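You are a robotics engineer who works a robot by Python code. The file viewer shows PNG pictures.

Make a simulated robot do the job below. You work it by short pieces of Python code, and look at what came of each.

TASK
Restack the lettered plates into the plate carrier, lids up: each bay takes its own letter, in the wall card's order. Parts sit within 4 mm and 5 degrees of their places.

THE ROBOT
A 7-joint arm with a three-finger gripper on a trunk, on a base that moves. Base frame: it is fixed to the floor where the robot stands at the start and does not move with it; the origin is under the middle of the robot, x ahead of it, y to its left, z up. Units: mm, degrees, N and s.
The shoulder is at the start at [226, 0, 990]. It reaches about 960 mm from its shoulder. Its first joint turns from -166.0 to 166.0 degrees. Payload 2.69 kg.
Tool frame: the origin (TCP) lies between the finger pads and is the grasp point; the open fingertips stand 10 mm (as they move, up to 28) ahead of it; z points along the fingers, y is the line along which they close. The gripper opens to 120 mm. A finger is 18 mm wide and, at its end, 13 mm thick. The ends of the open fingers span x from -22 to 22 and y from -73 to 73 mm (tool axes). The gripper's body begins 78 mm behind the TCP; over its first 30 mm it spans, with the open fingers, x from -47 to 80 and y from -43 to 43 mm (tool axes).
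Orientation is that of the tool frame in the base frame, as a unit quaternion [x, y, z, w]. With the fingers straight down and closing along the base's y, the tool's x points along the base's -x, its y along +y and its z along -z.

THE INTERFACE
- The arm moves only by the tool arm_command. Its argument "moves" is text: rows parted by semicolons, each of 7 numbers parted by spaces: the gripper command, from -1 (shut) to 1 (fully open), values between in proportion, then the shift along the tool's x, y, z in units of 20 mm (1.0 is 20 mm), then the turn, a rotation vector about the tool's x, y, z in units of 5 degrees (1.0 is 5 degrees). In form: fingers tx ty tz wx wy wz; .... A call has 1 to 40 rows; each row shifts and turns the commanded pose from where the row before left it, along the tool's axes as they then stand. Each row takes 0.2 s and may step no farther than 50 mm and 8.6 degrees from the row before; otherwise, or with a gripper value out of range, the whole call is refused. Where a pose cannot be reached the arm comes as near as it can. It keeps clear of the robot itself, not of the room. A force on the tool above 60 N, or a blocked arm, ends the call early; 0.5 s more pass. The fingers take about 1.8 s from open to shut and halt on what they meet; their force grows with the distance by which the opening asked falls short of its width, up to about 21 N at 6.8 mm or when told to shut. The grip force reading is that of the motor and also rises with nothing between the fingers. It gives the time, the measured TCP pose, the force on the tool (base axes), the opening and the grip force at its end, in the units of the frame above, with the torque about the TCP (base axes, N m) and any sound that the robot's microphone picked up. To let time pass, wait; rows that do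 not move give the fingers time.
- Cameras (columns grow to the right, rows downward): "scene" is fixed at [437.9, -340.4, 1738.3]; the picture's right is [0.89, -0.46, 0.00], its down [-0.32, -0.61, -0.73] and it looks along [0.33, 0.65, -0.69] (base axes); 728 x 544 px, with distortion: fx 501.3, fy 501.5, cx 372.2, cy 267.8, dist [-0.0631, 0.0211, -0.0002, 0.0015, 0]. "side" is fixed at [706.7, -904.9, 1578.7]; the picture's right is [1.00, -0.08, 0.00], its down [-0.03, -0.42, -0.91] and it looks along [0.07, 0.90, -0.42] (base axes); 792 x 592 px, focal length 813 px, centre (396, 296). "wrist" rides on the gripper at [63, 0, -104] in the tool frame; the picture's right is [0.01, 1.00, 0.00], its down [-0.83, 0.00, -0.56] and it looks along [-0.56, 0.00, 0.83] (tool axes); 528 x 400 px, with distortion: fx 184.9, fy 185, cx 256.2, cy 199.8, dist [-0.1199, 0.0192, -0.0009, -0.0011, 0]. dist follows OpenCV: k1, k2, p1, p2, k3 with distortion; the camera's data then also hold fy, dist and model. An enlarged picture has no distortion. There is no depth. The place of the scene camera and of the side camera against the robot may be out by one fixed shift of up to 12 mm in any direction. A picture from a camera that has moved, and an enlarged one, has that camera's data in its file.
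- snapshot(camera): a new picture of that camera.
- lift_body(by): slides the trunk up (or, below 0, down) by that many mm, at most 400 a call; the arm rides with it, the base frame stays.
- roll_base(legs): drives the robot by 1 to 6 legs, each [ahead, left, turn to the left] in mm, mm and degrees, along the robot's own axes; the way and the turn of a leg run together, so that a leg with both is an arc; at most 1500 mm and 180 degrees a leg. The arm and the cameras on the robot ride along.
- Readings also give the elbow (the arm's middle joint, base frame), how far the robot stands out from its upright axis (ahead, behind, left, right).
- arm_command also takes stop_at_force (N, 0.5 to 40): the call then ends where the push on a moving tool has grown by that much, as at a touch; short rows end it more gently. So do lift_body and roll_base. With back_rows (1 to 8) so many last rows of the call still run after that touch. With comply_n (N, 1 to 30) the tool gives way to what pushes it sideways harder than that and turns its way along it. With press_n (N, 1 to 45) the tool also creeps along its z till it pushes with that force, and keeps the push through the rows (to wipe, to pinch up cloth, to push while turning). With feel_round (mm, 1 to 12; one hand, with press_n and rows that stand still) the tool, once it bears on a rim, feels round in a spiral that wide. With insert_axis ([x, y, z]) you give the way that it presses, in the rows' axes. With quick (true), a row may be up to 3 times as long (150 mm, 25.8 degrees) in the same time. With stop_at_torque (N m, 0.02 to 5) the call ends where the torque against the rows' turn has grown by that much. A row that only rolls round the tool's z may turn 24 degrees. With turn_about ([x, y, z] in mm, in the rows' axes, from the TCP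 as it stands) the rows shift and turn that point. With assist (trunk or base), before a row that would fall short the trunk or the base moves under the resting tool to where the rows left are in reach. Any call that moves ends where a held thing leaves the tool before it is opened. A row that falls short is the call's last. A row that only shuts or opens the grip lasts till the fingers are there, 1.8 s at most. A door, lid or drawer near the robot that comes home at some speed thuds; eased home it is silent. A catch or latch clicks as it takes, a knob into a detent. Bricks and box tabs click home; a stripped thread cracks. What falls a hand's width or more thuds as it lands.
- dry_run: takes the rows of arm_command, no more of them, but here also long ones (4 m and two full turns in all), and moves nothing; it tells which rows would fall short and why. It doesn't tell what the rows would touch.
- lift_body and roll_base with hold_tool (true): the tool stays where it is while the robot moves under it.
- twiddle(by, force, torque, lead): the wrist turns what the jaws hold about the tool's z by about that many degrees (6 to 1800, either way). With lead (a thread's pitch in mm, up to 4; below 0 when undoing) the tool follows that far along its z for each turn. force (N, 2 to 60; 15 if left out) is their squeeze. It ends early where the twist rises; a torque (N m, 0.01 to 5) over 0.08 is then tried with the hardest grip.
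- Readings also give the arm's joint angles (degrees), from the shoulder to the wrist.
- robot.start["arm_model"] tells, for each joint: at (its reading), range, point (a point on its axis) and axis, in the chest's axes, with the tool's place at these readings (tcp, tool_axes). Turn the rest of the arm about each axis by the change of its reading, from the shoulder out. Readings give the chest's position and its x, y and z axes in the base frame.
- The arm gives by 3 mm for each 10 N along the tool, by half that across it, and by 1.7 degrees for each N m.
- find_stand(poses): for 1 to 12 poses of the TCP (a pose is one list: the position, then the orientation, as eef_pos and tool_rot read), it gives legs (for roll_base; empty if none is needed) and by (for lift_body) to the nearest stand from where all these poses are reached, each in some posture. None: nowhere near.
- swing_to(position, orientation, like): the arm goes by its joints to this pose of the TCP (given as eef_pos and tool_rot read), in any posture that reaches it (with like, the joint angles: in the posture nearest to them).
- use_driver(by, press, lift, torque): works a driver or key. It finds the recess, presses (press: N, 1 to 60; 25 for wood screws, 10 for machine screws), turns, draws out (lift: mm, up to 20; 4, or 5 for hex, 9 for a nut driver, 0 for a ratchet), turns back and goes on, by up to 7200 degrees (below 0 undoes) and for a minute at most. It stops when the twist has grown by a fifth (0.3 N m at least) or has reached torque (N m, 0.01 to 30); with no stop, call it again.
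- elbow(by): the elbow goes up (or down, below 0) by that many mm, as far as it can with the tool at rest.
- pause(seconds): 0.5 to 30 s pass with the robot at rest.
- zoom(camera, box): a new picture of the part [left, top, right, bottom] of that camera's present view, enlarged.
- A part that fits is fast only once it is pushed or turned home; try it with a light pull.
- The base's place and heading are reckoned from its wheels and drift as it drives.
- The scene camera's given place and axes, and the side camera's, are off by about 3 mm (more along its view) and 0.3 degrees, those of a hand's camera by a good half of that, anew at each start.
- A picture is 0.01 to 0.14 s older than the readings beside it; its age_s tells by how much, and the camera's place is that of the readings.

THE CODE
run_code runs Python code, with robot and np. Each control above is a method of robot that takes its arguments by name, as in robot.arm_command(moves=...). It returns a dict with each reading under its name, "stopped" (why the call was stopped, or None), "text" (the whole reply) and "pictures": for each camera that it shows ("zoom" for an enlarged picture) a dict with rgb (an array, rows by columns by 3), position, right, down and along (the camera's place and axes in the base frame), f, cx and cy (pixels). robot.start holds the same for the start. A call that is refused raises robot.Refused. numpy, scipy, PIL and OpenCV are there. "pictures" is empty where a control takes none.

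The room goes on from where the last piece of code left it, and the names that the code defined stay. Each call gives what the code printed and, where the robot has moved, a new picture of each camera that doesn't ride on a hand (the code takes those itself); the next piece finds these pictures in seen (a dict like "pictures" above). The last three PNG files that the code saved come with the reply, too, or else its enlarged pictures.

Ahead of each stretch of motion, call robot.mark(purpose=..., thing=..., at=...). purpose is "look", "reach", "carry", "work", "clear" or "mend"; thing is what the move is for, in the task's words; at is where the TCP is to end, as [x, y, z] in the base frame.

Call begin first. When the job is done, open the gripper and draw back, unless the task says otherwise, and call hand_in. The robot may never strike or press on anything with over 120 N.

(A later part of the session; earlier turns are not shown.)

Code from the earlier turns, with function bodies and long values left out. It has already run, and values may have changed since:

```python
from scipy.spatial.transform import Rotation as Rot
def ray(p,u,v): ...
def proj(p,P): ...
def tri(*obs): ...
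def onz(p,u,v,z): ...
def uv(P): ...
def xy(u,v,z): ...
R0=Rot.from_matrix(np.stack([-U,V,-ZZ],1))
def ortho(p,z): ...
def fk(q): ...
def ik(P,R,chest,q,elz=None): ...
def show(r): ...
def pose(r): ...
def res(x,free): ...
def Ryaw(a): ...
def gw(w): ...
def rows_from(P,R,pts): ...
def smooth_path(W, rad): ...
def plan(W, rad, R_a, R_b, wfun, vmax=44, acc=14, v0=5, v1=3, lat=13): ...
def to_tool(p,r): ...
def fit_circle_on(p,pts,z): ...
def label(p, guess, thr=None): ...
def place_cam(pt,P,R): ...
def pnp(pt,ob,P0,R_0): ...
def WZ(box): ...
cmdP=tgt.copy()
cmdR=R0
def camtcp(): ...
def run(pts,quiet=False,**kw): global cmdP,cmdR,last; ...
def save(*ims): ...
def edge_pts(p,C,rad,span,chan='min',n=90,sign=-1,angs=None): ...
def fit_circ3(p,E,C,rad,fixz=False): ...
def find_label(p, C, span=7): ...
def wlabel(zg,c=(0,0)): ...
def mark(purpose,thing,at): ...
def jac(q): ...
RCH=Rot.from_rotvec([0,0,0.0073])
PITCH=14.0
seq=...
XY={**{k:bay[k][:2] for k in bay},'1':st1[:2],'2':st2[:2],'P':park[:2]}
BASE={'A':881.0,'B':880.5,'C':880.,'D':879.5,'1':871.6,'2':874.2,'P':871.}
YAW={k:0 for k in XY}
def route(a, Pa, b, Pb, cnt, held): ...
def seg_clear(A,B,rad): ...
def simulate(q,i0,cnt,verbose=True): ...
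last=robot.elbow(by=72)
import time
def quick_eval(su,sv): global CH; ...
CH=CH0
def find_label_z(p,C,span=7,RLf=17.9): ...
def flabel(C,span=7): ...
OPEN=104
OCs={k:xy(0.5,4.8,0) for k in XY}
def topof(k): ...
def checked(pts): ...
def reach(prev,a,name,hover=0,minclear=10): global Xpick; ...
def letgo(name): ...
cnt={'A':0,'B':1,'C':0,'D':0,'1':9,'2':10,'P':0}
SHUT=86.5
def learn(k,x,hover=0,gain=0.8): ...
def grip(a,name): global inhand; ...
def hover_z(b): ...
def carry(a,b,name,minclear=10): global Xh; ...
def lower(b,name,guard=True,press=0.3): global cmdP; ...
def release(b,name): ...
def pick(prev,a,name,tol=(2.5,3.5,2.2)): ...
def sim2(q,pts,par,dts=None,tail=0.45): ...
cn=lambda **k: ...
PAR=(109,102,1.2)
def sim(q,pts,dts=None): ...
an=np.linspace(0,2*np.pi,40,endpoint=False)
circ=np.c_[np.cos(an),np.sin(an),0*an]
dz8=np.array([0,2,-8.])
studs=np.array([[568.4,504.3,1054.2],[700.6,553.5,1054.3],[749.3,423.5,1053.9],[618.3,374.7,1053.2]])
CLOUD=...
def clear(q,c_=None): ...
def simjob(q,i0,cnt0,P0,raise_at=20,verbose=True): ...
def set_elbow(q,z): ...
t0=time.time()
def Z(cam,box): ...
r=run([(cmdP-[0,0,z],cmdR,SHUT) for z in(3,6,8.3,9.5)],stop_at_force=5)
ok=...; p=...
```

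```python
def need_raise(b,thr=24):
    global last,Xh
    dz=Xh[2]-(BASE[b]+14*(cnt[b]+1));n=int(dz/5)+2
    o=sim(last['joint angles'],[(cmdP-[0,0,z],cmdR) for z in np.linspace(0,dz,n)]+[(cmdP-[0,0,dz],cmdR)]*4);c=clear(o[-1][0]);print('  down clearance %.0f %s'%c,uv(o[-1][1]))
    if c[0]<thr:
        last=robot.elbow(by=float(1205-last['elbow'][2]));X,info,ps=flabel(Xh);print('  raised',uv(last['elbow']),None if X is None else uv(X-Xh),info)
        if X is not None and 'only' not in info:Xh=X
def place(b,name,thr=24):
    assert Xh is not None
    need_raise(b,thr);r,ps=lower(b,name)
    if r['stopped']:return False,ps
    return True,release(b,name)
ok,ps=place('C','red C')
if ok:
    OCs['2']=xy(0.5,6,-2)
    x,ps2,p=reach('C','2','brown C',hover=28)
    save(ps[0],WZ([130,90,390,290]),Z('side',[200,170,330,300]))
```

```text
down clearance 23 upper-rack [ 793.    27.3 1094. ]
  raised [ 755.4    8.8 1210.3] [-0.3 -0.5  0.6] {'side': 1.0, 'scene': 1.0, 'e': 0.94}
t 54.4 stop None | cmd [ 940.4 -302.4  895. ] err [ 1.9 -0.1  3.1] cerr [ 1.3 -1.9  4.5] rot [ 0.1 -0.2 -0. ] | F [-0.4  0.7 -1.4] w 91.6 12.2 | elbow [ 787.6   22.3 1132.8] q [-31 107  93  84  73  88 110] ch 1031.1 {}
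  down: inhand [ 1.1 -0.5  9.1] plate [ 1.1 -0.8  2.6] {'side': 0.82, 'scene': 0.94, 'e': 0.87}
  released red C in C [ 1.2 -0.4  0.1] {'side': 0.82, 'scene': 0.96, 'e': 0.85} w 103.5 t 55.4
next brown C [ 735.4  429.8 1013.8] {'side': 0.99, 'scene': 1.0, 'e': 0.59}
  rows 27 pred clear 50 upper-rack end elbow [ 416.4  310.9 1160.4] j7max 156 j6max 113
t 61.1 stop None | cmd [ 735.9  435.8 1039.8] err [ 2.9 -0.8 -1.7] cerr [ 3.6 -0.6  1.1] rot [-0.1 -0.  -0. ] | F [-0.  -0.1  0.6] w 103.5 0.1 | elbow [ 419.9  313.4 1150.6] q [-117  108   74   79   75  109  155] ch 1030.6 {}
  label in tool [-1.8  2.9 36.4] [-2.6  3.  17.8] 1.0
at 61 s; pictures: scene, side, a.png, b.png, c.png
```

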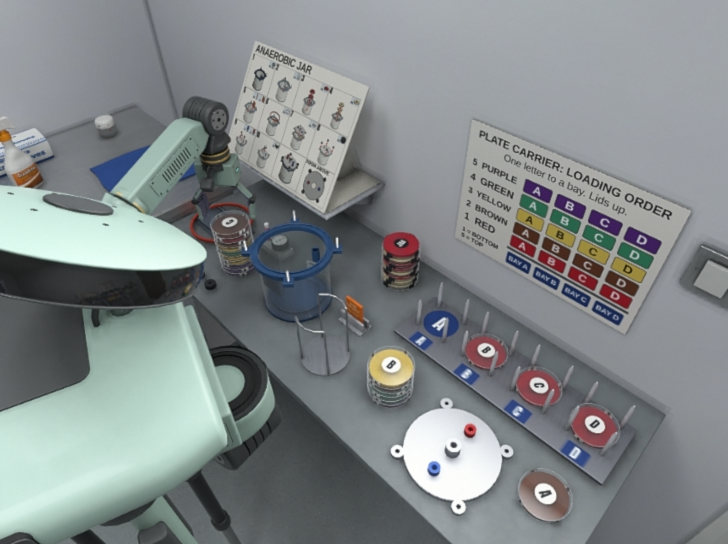

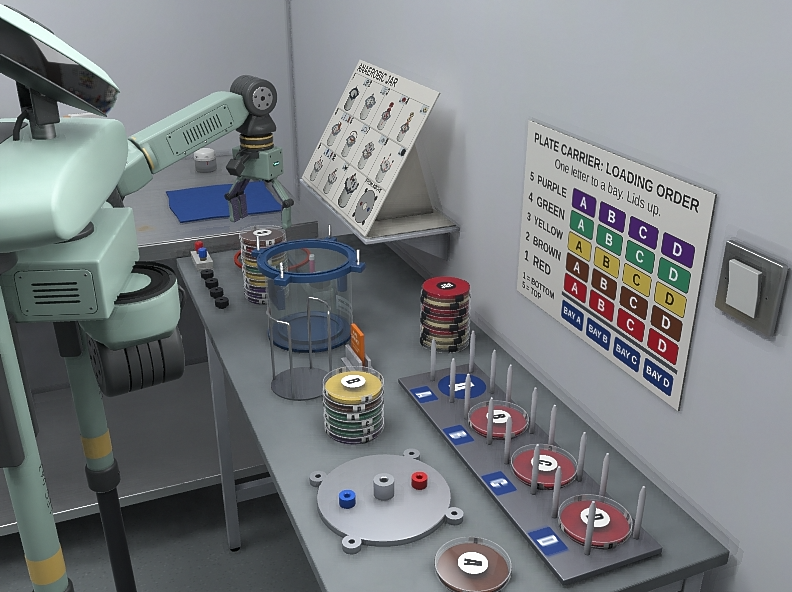

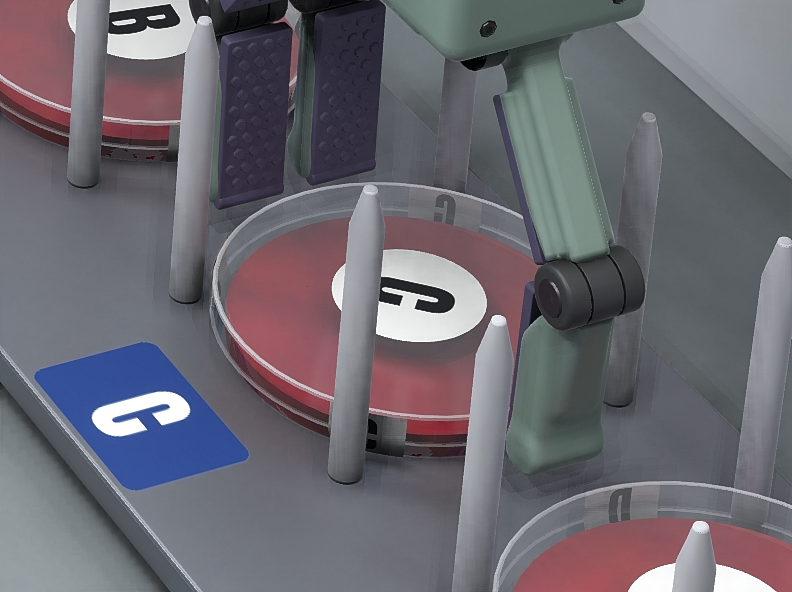

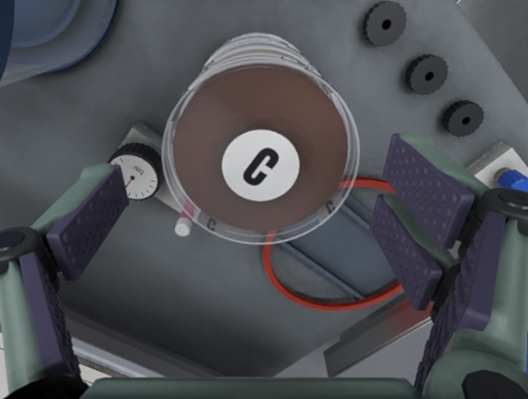

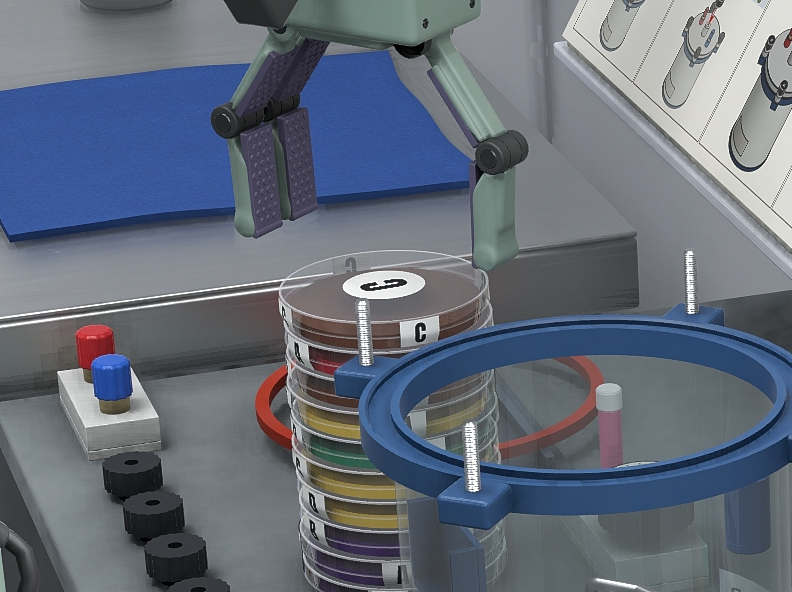

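```python
e=learn('2',x,hover=28,gain=1.0)
G=cmdP+e-[0,0,28]
run(plan([cmdP,np.r_[G[:2],cmdP[2]-9],G],[7],cmdR,cmdR,OPEN))
(x,xf,ql),p=wlabel(10);print(x,ql);learn('2',x)
e=x-np.array([0,-0.7,10]);assert np.abs(e).max()<2.2
grip('2','brown C')
ps=carry('2','C','brown C');save(p,ps[0],ps[1])
```

```text
t 62.1 stop None | cmd [ 735.   439.8 1013.4] err [ 1.8 -1.5 -1.6] cerr [ 1.8 -3.2  0.7] rot [ 0. -0. -0.] | F [-0.6  0.3 -0.3] w 103.5 0.1 | elbow [ 415.1  320.3 1136.4] q [-118  106   75   82   76  107  155] ch 1030.6 {}
[-2.3  0.2 11.1] 1.0
Traceback (most recent call last):
  File "code34", line 6, in <module>
    e=x-np.array([0,-0.7,10]);assert np.abs(e).max()<2.2
                                     ^^^^^^^^^^^^^^^^^^^
AssertionError
at 62 s; pictures: scene, side, 174_zoom.png
```

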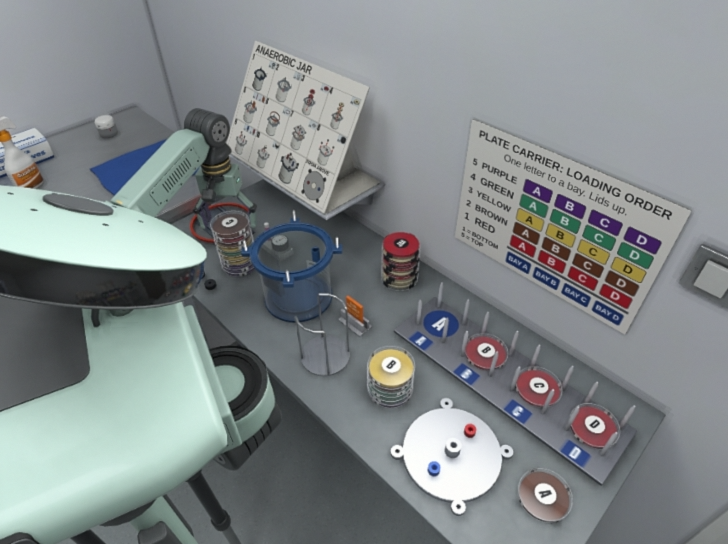

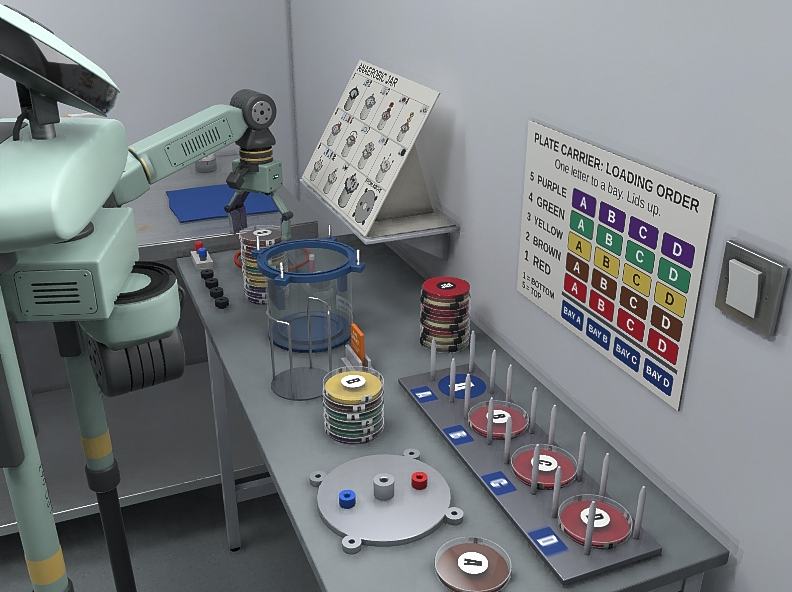

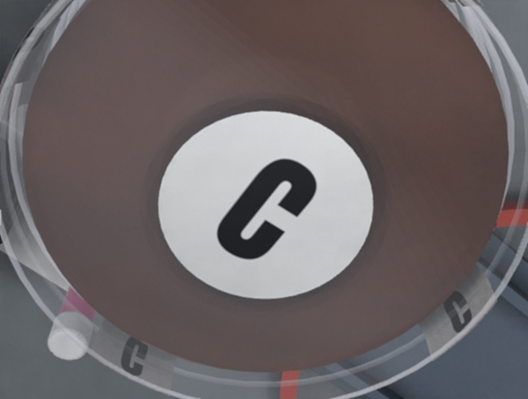

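```python
grip('2','brown C')
ps=carry('2','C','brown C');save(ps[0],ps[1])
```

```text
grip 91.2 12.5 inhand [-2.1 -0.6 11.3] 1.0
  rows 25 pred clear 70 upper-rack end elbow [ 773.4   15.5 1166.7] j7max 157 j6max 112
t 68.8 stop None | cmd [ 936.9 -302.5  986.5] err [-1.  -0.6  1.8] cerr [-0.1  0.   3.4] rot [-0.4 -0.   0.1] | F [ 0.7 -0.1 -0.6] w 91.2 12.3 | elbow [ 778.9   14.5 1152.9] q [-31 109  83  79  72 100 111] ch 1030.7 {}
  inhand [-2.1 -0.6 11.2] 1.0 width 91.2
  over C [-0.6 -0.   1.4] {'side': 1.0, 'scene': 1.0, 'e': 0.95}
at 69 s; pictures: scene, side, a.png, b.png
```

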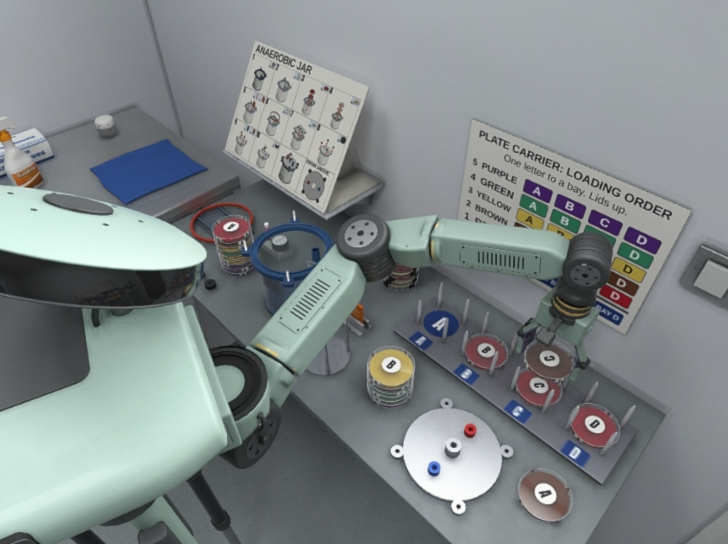

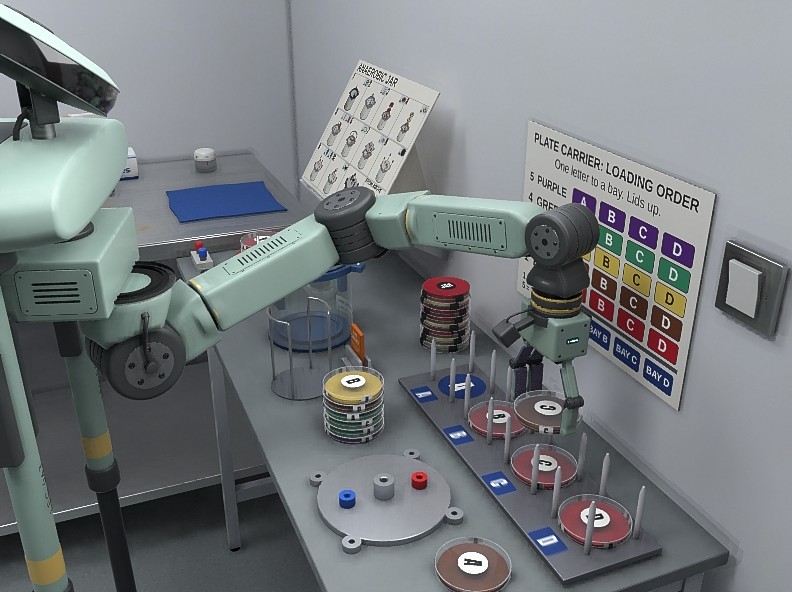

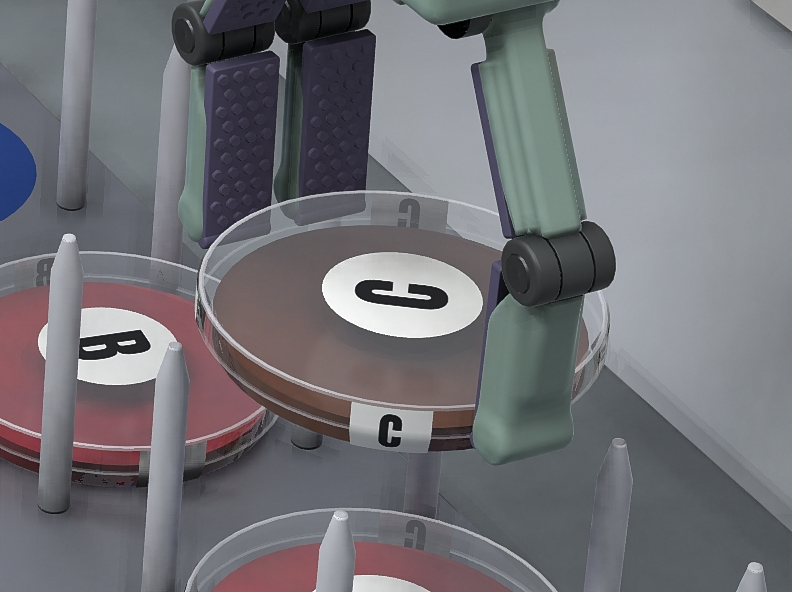

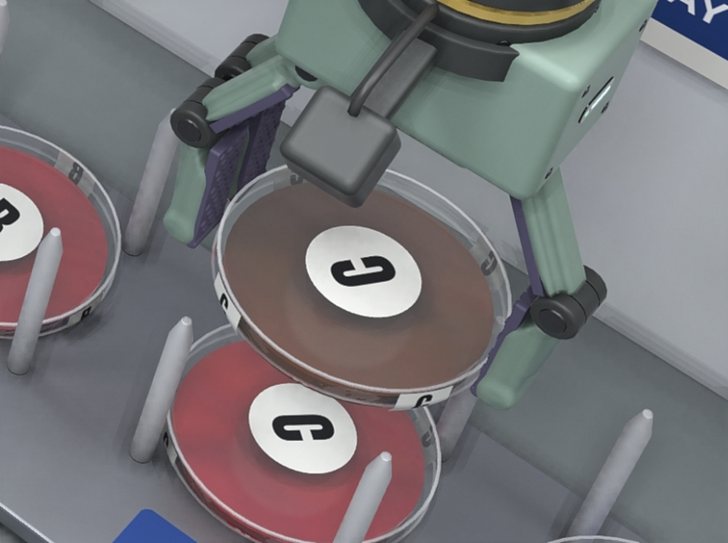

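```python
BIAS=xy(-0.5,0,0)
def place(b,name,thr=22):
    global cmdP
    assert Xh is not None
    need_raise(b,thr);z0=cmdP[2];r,ps=lower(b,name,press=0.8)
    tg=np.r_[XY[b],BASE[b]+PITCH*(cnt[b]+1)];X,info,_=flabel(tg,span=4)
    both=X is not None and 'only' not in info
    if r['stopped']:
        if both and abs(X[2]-tg[2])<1.2:cmdP[2]=z0-(Xh[2]-X[2])
        else:return False,ps
    elif both and X[2]-tg[2]>1.5:
        run([(cmdP-[0,0,(X[2]-tg[2])*f],cmdR,SHUT) for f in(0.6,1.0)])
    return True,release(b,name)
def pick(prev,a,name,tol=(3.0,3.8,2.5)):
    x,ps,p=reach(prev,a,name,minclear=18);learn(a,x,gain=0.6)
    e=x-np.array([0,-0.7,10])
    if abs(e[0])>tol[0] or abs(e[1])>tol[1] or e[2]>tol[2] or e[2]<-2.0:
        print('  OFF at pick',e);return False,p
    grip(a,name);return True,p
OCs['A']=OCs['B']+xy(0,0.5,0)
ok,ps0=place('C','brown C')
if ok:
    ok,p=pick('C','2','red A')
    if ok:
        ps=carry('2','A','red A');save(ps0[0],p,ps[0])
```

```text
down clearance 38 upper-rack [ 788.3   26.  1116.5]
t 72.6 stop None | cmd [ 937.  -302.5  909.6] err [ 0.1 -1.4  2.1] cerr [-0.1 -2.5  4.4] rot [-0.2 -0.  -0. ] | F [ 0.3 -0.5  4.3] w 91.2 12.3 | elbow [ 789.5   22.7 1114.6] q [-32 104  88  85  77  93 109] ch 1030.8 {}
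  down: inhand [-2.1 -0.7 11.2] plate [-0.2 -0.6  0.3] {'side': 0.87, 'scene': 0.96, 'e': 0.87}
  released brown C in C [-0.6 -0.4  0.3] {'side': 0.87, 'scene': 0.96, 'e': 0.86} w 103.8 t 74.0
next red A [736.3 429.6 999.9] {'side': 0.87, 'scene': 1.0, 'e': 0.57}
  rows 28 pred clear 41 upper-rack end elbow [ 410.2  317.6 1139.9] j7max 157 j6max 113
t 80.1 stop None | cmd [736.8 441.3 998.6] err [ 0.6 -1.3 -2. ] cerr [ 2.  -1.9  0.7] rot [-0.2 -0.2 -0.1] | F [-0.8  0.4  0.7] w 103.8 0.0 | elbow [ 412.8  320.3 1131.8] q [-118  105   76   82   77  105  155] ch 1031.5 {}
  label in tool [-0.9 -0.9  9.2] [-1.3 -0.9 17.7] 1.0
  grip 91.4 12.1 inhand [-1.  -0.7  9.8] 1.0
  rows 20 pred clear 66 elbow-stud end elbow [ 687.1  202.3 1165.3] j7max 157 j6max 112
t 85.6 stop None | cmd [936.7 -54.  984.1] err [ 1.3 -2.9  0.2] cerr [ 0.4 -1.5  2. ] rot [0.  0.1 0.1] | F [1.1 0.2 0. ] w 91.4 12.2 | elbow [ 695.8  201.2 1154.8] q [-66 109  79  96  70  99 128] ch 1031.0 {}
  inhand [-1.  -0.7  9.9] 1.0 width 91.4
  over A [-0.6 -1.6  0.1] {'side': 0.82, 'scene': 1.0, 'e': 0.92}
at 86 s; pictures: scene, side, a.png, b.png, c.png
```

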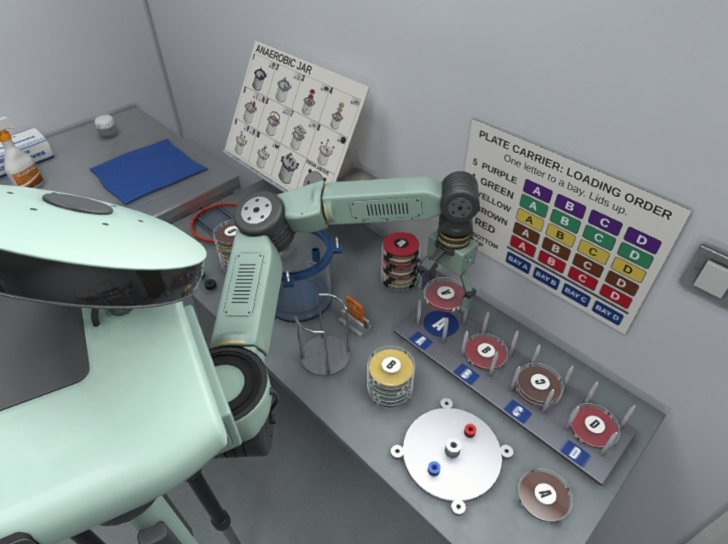

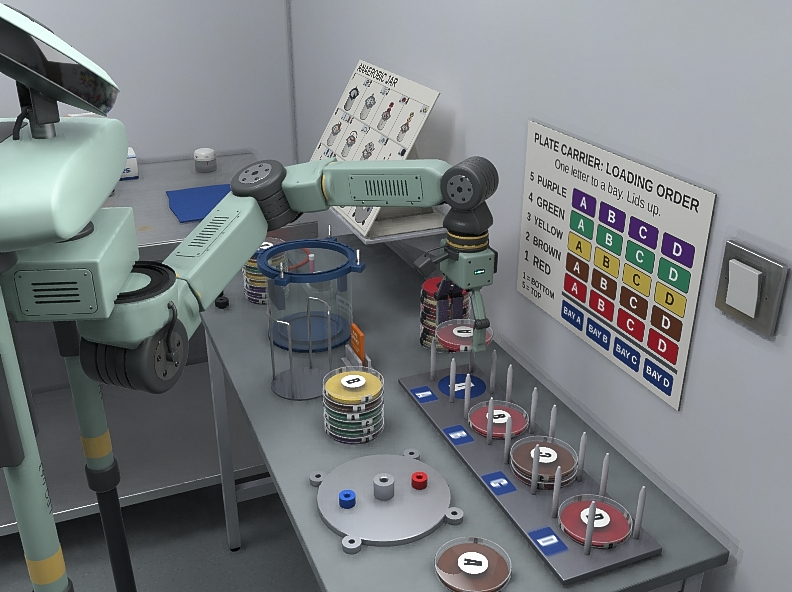

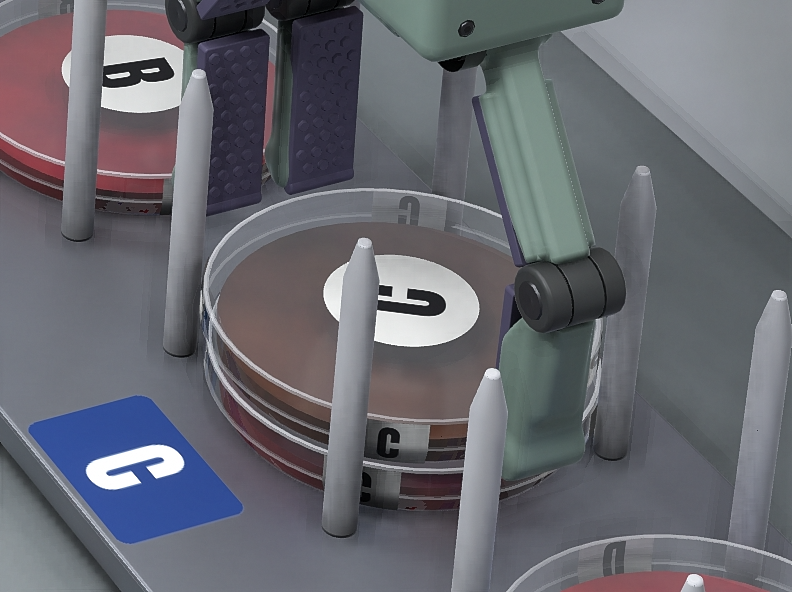

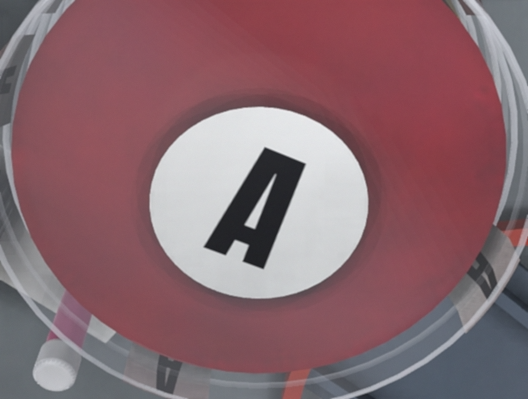

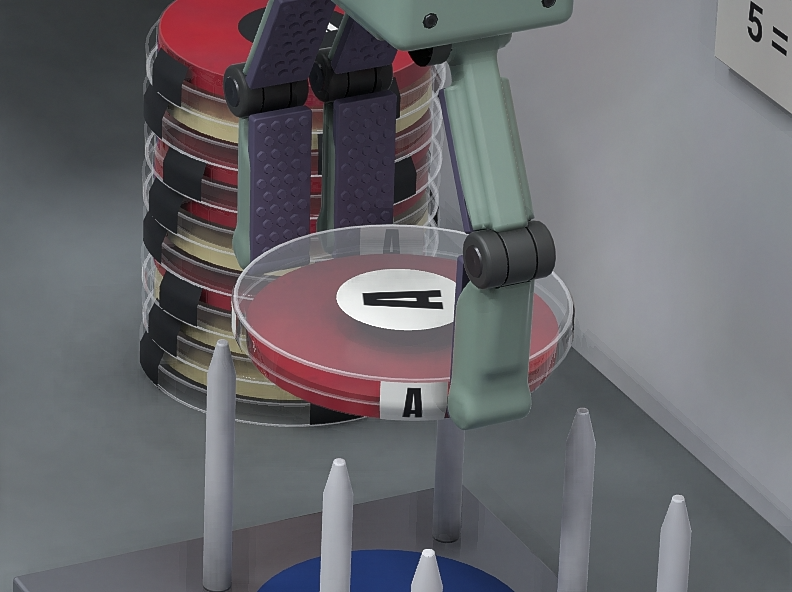

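```python
def place(b,name,thr=24):
    global cmdP
    assert Xh is not None
    need_raise(b,thr);z0=cmdP[2];r,ps=lower(b,name,press=0.3)
    tg=np.r_[XY[b],BASE[b]+PITCH*(cnt[b]+1)];X,info,_=flabel(tg,span=4)
    both=X is not None and 'only' not in info
    if r['stopped']:
        if both and abs(X[2]-tg[2])<1.2:cmdP[2]=z0-(Xh[2]-X[2])
        else:return False,ps
    elif both and X[2]-tg[2]>1.5:
        run([(cmdP-[0,0,(X[2]-tg[2])*f],cmdR,SHUT) for f in(0.6,1.0)])
    return True,release(b,name)
ok,ps0=place('A','red A')
if ok:
    ok,p=pick('A','P','brown A')
    if ok:
        ps=carry('P','A','brown A');save(ps0[0],p,ps[0])
```

```text
down clearance 18 elbow-stud [ 696.7  216.1 1113.2]
  raised [ 674.7  192.  1199. ] [0.2 0.  0.2] {'side': 0.82, 'scene': 1.0, 'e': 0.91}
t 90.7 stop None | cmd [937.1 -52.4 895.7] err [ 1.5 -3.1  0.6] cerr [ 0.3 -3.   3.7] rot [-0.1  0.1  0.2] | F [ 0.3 -0.4  0.1] w 91.4 11.5 | elbow [ 693.   214.2 1126.7] q [-67 105  87 102  74  90 127] ch 1028.0 {}
  down: inhand [-1.  -0.7  9.9] plate [-1.  -0.1  0. ] {'side': 0.42, 'scene': 0.9, 'only': 'scene'}
  released red A in A [-1.  -0.9  0.6] {'side': 0.53, 'scene': 0.9, 'e': 0.85} w 104.5 t 91.5
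next brown A [ 765.1 -425.6  883.2] {'side': 1.0, 'scene': 1.0, 'e': 0.39}
  rows 21 pred clear 34 elbow-stud end elbow [ 784.1  -64.3 1137.7] j7max 129 j6max 99
t 96.1 stop None | cmd [ 765.4 -425.2  884.9] err [ 0.9 -1.2  1.8] cerr [-0.7 -1.5  3.8] rot [-0.1  0.1  0.2] | F [-0.2 -0.   1. ] w 104.5 0.0 | elbow [ 789.3  -62.9 1126.8] q [-17 105  90  99  75  88  81] ch 1031.9 {}
  label in tool [ 0.7 -1.  11.8] [ 1.7 -0.9 17.3] 0.98
  grip 91.5 12.2 inhand [ 0.6 -0.5 11.8] 0.98
  rows 18 pred clear 26 upper-stud end elbow [ 703.8  204.3 1124. ] j7max 127 j6max 107
t 101.1 stop None | cmd [938.7 -52.9 986. ] err [ 1.6 -2.6  1.3] cerr [ 0.7 -3.2  3.1] rot [-0.   0.   0.2] | F [-0.5 -0.5 -0.4] w 91.5 11.9 | elbow [ 701.3  201.6 1137.4] q [-64 106  75  96  73 102 127] ch 1029.4 {}
  inhand [ 0.6 -0.5 11.8] 1.0 width 91.5
  over A [-0.3 -1.2  1.2] {'side': 0.84, 'scene': 1.0, 'e': 0.91}
at 101 s; pictures: scene, side, a.png, b.png, c.png
```

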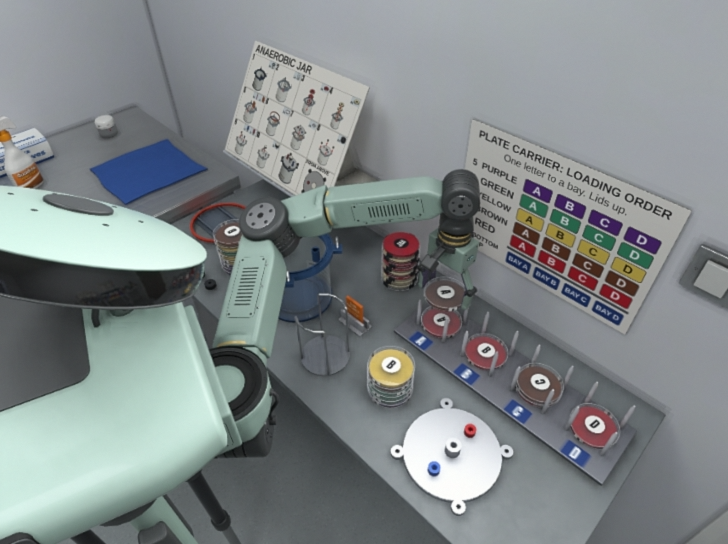

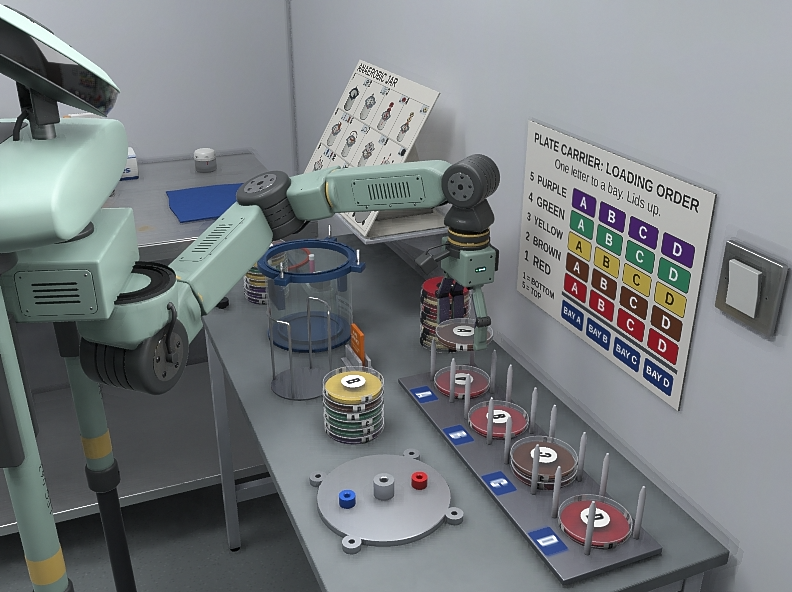

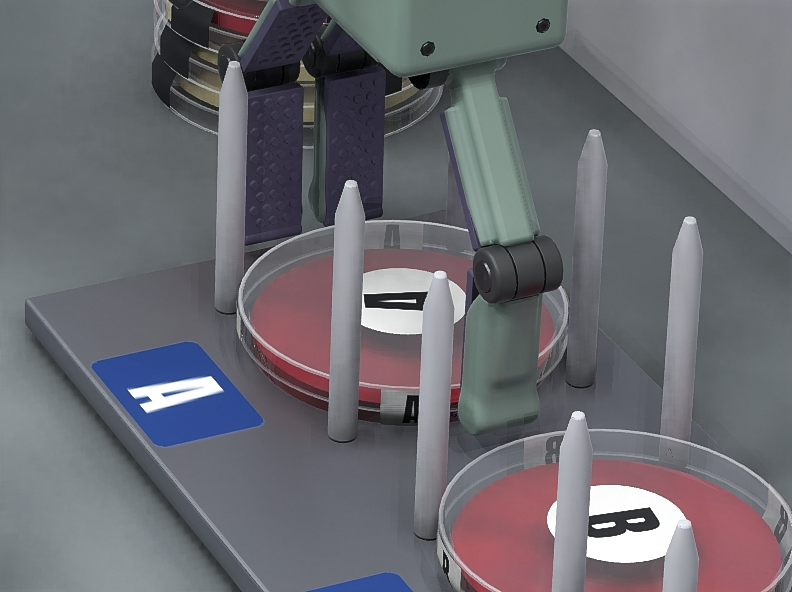

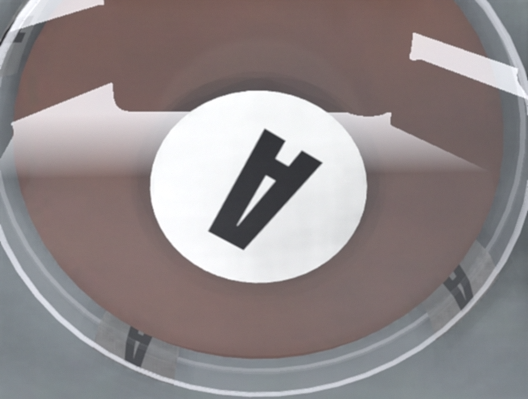

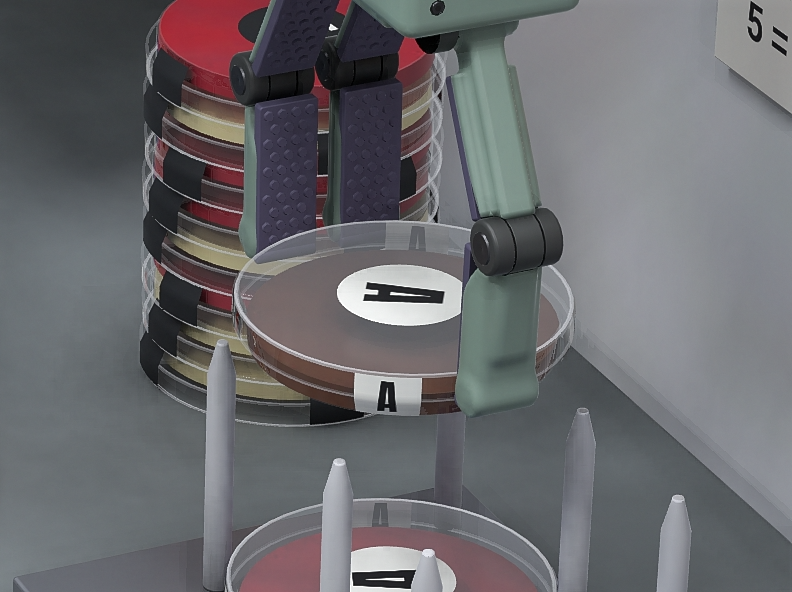

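```python
BASE['A']=882.5
def need_raise(b,thr=24):
    global last,Xh
    dz=Xh[2]-(BASE[b]+14*(cnt[b]+1));n=int(dz/9)+2
    o=sim(last['joint angles'],[(cmdP-[0,0,z],cmdR) for z in np.linspace(0,dz,n)]+[(cmdP-[0,0,dz],cmdR)]*4);c=clear(o[-1][0]);print('  down clearance %.0f %s'%c,uv(o[-1][1]))
    if c[0]<thr:
        last=robot.elbow(by=float(1205-last['elbow'][2]));X,info,ps=flabel(Xh);print('  raised',uv(last['elbow']),None if X is None else uv(X-Xh),info)
        if X is not None and 'only' not in info:Xh=X
def place(b,name,thr=24,guard=False):
    global cmdP
    assert Xh is not None
    need_raise(b,thr);z0=cmdP[2];r,ps=lower(b,name,guard=guard,press=0.3)
    print('  clearance now %.0f %s'%clear(last['joint angles']))
    tg=np.r_[XY[b],BASE[b]+PITCH*(cnt[b]+1)];X,info,_=flabel(tg,span=4)
    both=X is not None and 'only' not in info
    if r['stopped']:
        if both and abs(X[2]-tg[2])<1.2:cmdP[2]=z0-(Xh[2]-X[2])
        else:return False,ps
    elif both and X[2]-tg[2]>4:return False,ps
    elif both and X[2]-tg[2]>1.5:
        run([(cmdP-[0,0,(X[2]-tg[2])*f],cmdR,SHUT) for f in(0.6,1.0)])
    return True,release(b,name)
def step(i):
    # seat the held plate of move i-1, then pick and carry move i
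    a0,b0,n0=seq[i-1];ok,ps0=place(b0,n0)
    if not ok:save(*ps0);print('NOT PLACED');return False
    a,b,n=seq[i];ok,p=pick(b0,a,n)
    if not ok:save(ps0[0],p);return False
    ps=carry(a,b,n,minclear=18);save(ps0[0],p,ps[0]);return True
step(7)
```

```text
down clearance 6 elbow-stud [ 701.4  215.8 1098.3]
  raised [ 674.7  188.6 1207.5] [-0.2 -0.6  0.6] {'side': 0.84, 'scene': 1.0, 'e': 0.91}
t 104.1 stop None | cmd [939.3 -51.1 910.4] err [ 0.8 -1.5  2. ] cerr [ 0.6 -2.4  4.9] rot [-0.   0.   0.1] | F [ 0.5 -0.7 -0.1] w 91.5 12.3 | elbow [ 691.   209.2 1143.8] q [-67 108  88 101  72  89 128] ch 1031.3 {}
  down: inhand [ 0.6 -0.5 11.8] plate [-0.4  1.9  0.5] {'side': 0.6, 'scene': 0.93, 'e': 0.8}
  clearance now 44 elbow-stud
  released brown A in A [-0.8  2.   0.4] {'side': 0.68, 'scene': 0.93, 'e': 0.86} w 103.7 t 105.3
next brown B [735.6 429.5 986.2] {'side': 0.39, 'scene': 0.63, 'only': 'scene'}
  rows 23 pred clear 49 elbow-stud end elbow [ 407.5  319.5 1133. ] j7max 157 j6max 113
t 110.4 stop None | cmd [736.5 441.5 985.4] err [ 2.  -1.8  0.5] cerr [ 2.4 -1.5  1.4] rot [-0.2 -0.3 -0.2] | F [-0.1  0.3 -0.7] w 103.7 0.0 | elbow [ 410.4  323.2 1119.5] q [-118  103   76   83   78  105  154] ch 1031.5 {}
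  label in tool [ 0.6 -0.5 10.8] [ 1.  -0.5 17.5] 1.0
  grip 91.5 12.5 inhand [ 0.5 -0.5 11.1] 1.0
  rows 23 pred clear 67 upper-rack end elbow [ 740.8  121.3 1169.1] j7max 157 j6max 112
t 116.4 stop None | cmd [ 938.1 -177.6  985.4] err [-0.3 -0.2  0.4] cerr [-0.4 -0.8  2.8] rot [-0.2 -0.1  0. ] | F [-0.8 -0.5 -0.2] w 91.5 12.7 | elbow [ 747.9  121.8 1154.1] q [-49 109  80  91  71  99 117] ch 1030.6 {}
  inhand [ 0.5 -0.5 11.1] 1.0 width 91.5
  over B [-1.4  0.7  0.4] {'side': 1.0, 'scene': 1.0, 'e': 0.94}
at 116 s; pictures: scene, side, a.png, b.png, c.png
```

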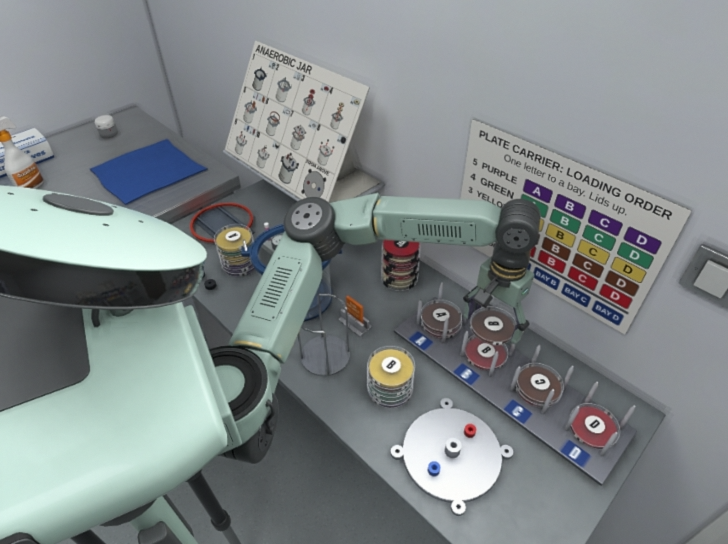

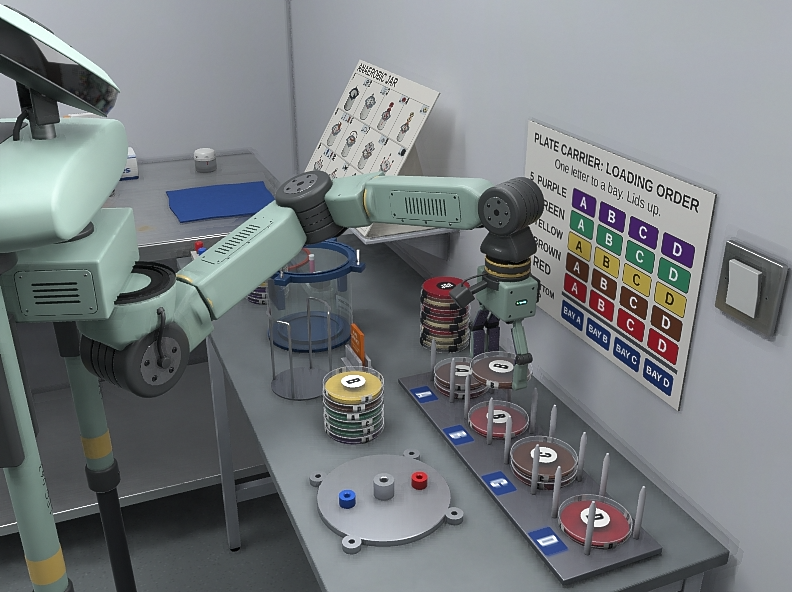

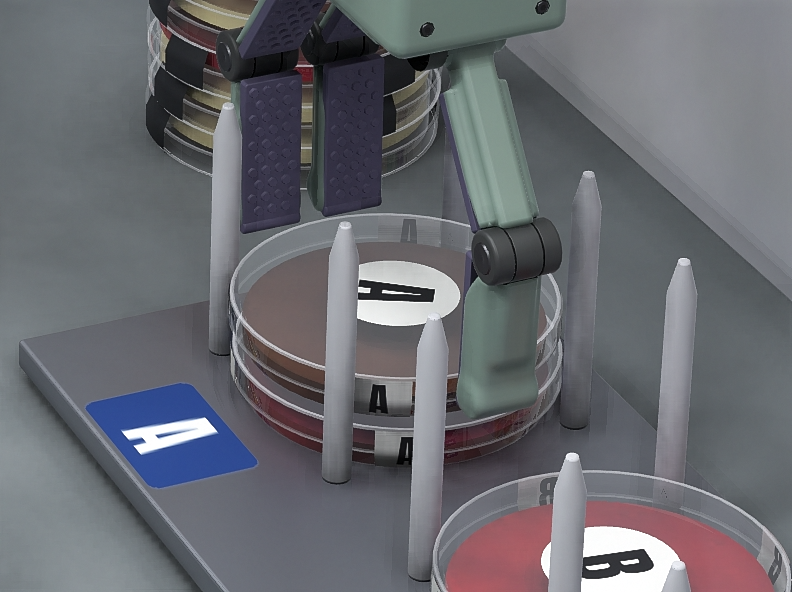

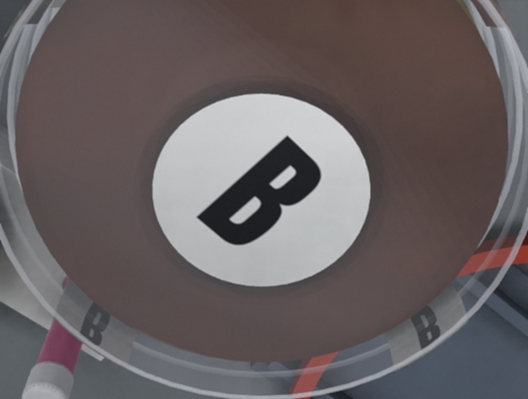

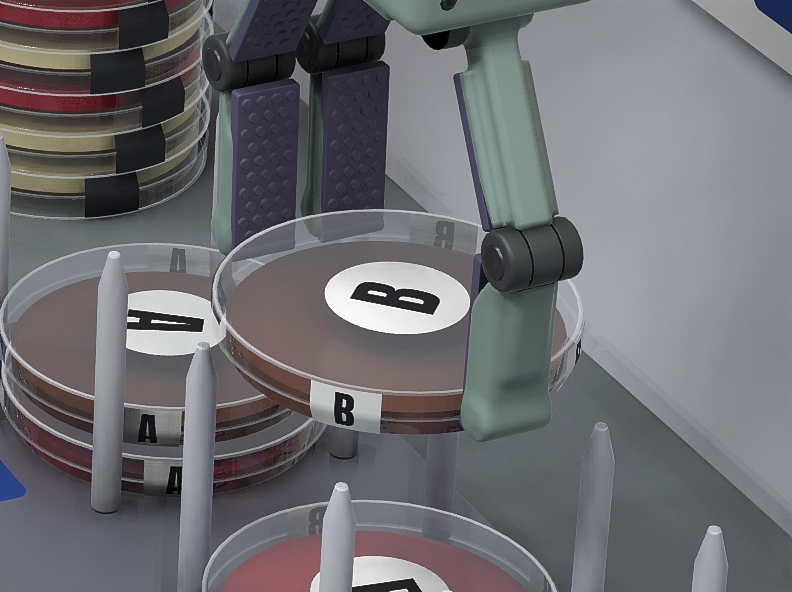

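```python
BIAS=xy(0,0,0)
placed={'A':[xy(-1,-0.9,0),xy(-0.8,2.0,0)],'B':[xy(-0.3,2.4,0)],'C':[xy(1.2,-0.4,0),xy(-0.6,-0.4,0)],'D':[xy(0,1.2,0)],'1':[]}
def place(b,name,thr=24):
    global cmdP
    assert Xh is not None
    need_raise(b,thr)
    off=placed[b][-1]*0.35 if placed[b] else np.zeros(3)
    tg=np.r_[XY[b],BASE[b]+PITCH*(cnt[b]+1)]+np.r_[off[:2],0];d=tg-Xh;assert np.linalg.norm(d[:2])<5,d
    c=cmdP+np.r_[d[:2],0];dz=-d[2];GAP=4.0
    if dz>GAP+8:
        r=run(plan([cmdP,c-[0,0,5],c-[0,0,dz-GAP]],[(4,3)],cmdR,cmdR,SHUT,vmax=18,acc=6,v0=3,v1=3),quiet=True)
        if r['stopped']:return False,[]
        X,info,ps=flabel(tg+[0,0,GAP],span=4);(x,xf,ql),p=wlabel(10)
        print('  near seat',None if X is None else uv(X-tg),info,'slip',x-inhand,'F',r['wrist_force'],'clear %.0f %s'%clear(last['joint angles']))
        if np.abs(x-inhand).max()>1.2:return False,ps
        if X is None or 'only' in info:d=np.array([0,0,-GAP])
        else:d=tg-X
        assert np.linalg.norm(d[:2])<3.6 and -8<d[2]<0.5,d
    c=cmdP+np.r_[d[:2]*0.85,0];z=-d[2]+0.3
    r=run([(c-[0,0,z*f],cmdR,SHUT) for f in(0.45,0.8,1)])
    if r['stopped'] or r['wrist_force'][2]>12:return False,ps
    mark('clear',name+' plate',cmdP);run([(cmdP,cmdR,95),(cmdP,cmdR,OPEN)],quiet=True);cnt[b]+=1
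    X,info,ps=flabel(topof(b),span=5);print('  released',name,'in',b,None if X is None else uv(X-topof(b)),info,'w',last['gripper_width'],'t',last['clock'])
    placed[b].append(np.zeros(3) if X is None else X-topof(b));return True,ps
step(8)
```

```text
down clearance 28 elbow-stud [ 754.4  132.7 1116.7]
  near seat [ 1.3 -0.2  4.8] {'side': 0.77, 'scene': 1.0, 'e': 0.89} slip [-0.  0. -0.] F [-0.7, 0.4, -1.2] clear 31 elbow-stud
t 118.9 stop None | cmd [ 938.8 -177.2  909.7] err [ 1.7 -2.   2.8] cerr [ 1.  -2.   5.2] rot [-0.3 -0.1  0.1] | F [ 0.4 -0.2 -0.8] w 91.5 11.6 | elbow [ 754.6  133.2 1114.3] q [-50 103  85  96  76  93 115] ch 1030.7 {}
  released brown B in B [ 0.  -0.1  0.3] {'side': 0.79, 'scene': 1.0, 'e': 0.86} w 103.8 t 120.1
next yellow A [734.8 429.5 972.2] {'side': 0.13, 'scene': 1.0, 'only': 'scene'}
  rows 26 pred clear 32 elbow-stud end elbow [ 404.   321.5 1124.8] j7max 157 j6max 113
t 125.7 stop None | cmd [735.4 441.3 970.8] err [1.1 1.5 1. ] cerr [-0.7  1.5  4. ] rot [-0.3 -0.1  0. ] | F [ 0.1 -0.3  0. ] w 103.8 0.0 | elbow [ 405.7  322.4 1113.5] q [-119  102   77   84   78  104  154] ch 1031.0 {}
  label in tool [-0.3 -3.8 12.5] [ 1.  -3.8 17.2] 1.0
  grip 91.7 12.2 inhand [-0.5 -0.5 12.6] 1.0
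  rows 21 pred clear 66 elbow-stud end elbow [ 687.2  202.2 1165.3] j7max 157 j6max 112
t 131.5 stop None | cmd [938.4 -51.9 985.9] err [0.8 0.1 2. ] cerr [ 0.  -1.6  5.9] rot [-0.1  0.1  0.2] | F [-0.1 -0.8 -0.1] w 91.7 11.8 | elbow [ 690.6  200.7 1155.6] q [-66 110  78  96  69  99 129] ch 1029.4 {}
  inhand [-0.5 -0.5 12.6] 1.0 width 91.7
  over A [-0.7  1.6  0.5] {'side': 0.82, 'scene': 1.0, 'e': 0.94}
at 131 s; pictures: scene, side, a.png, b.png, c.png
```

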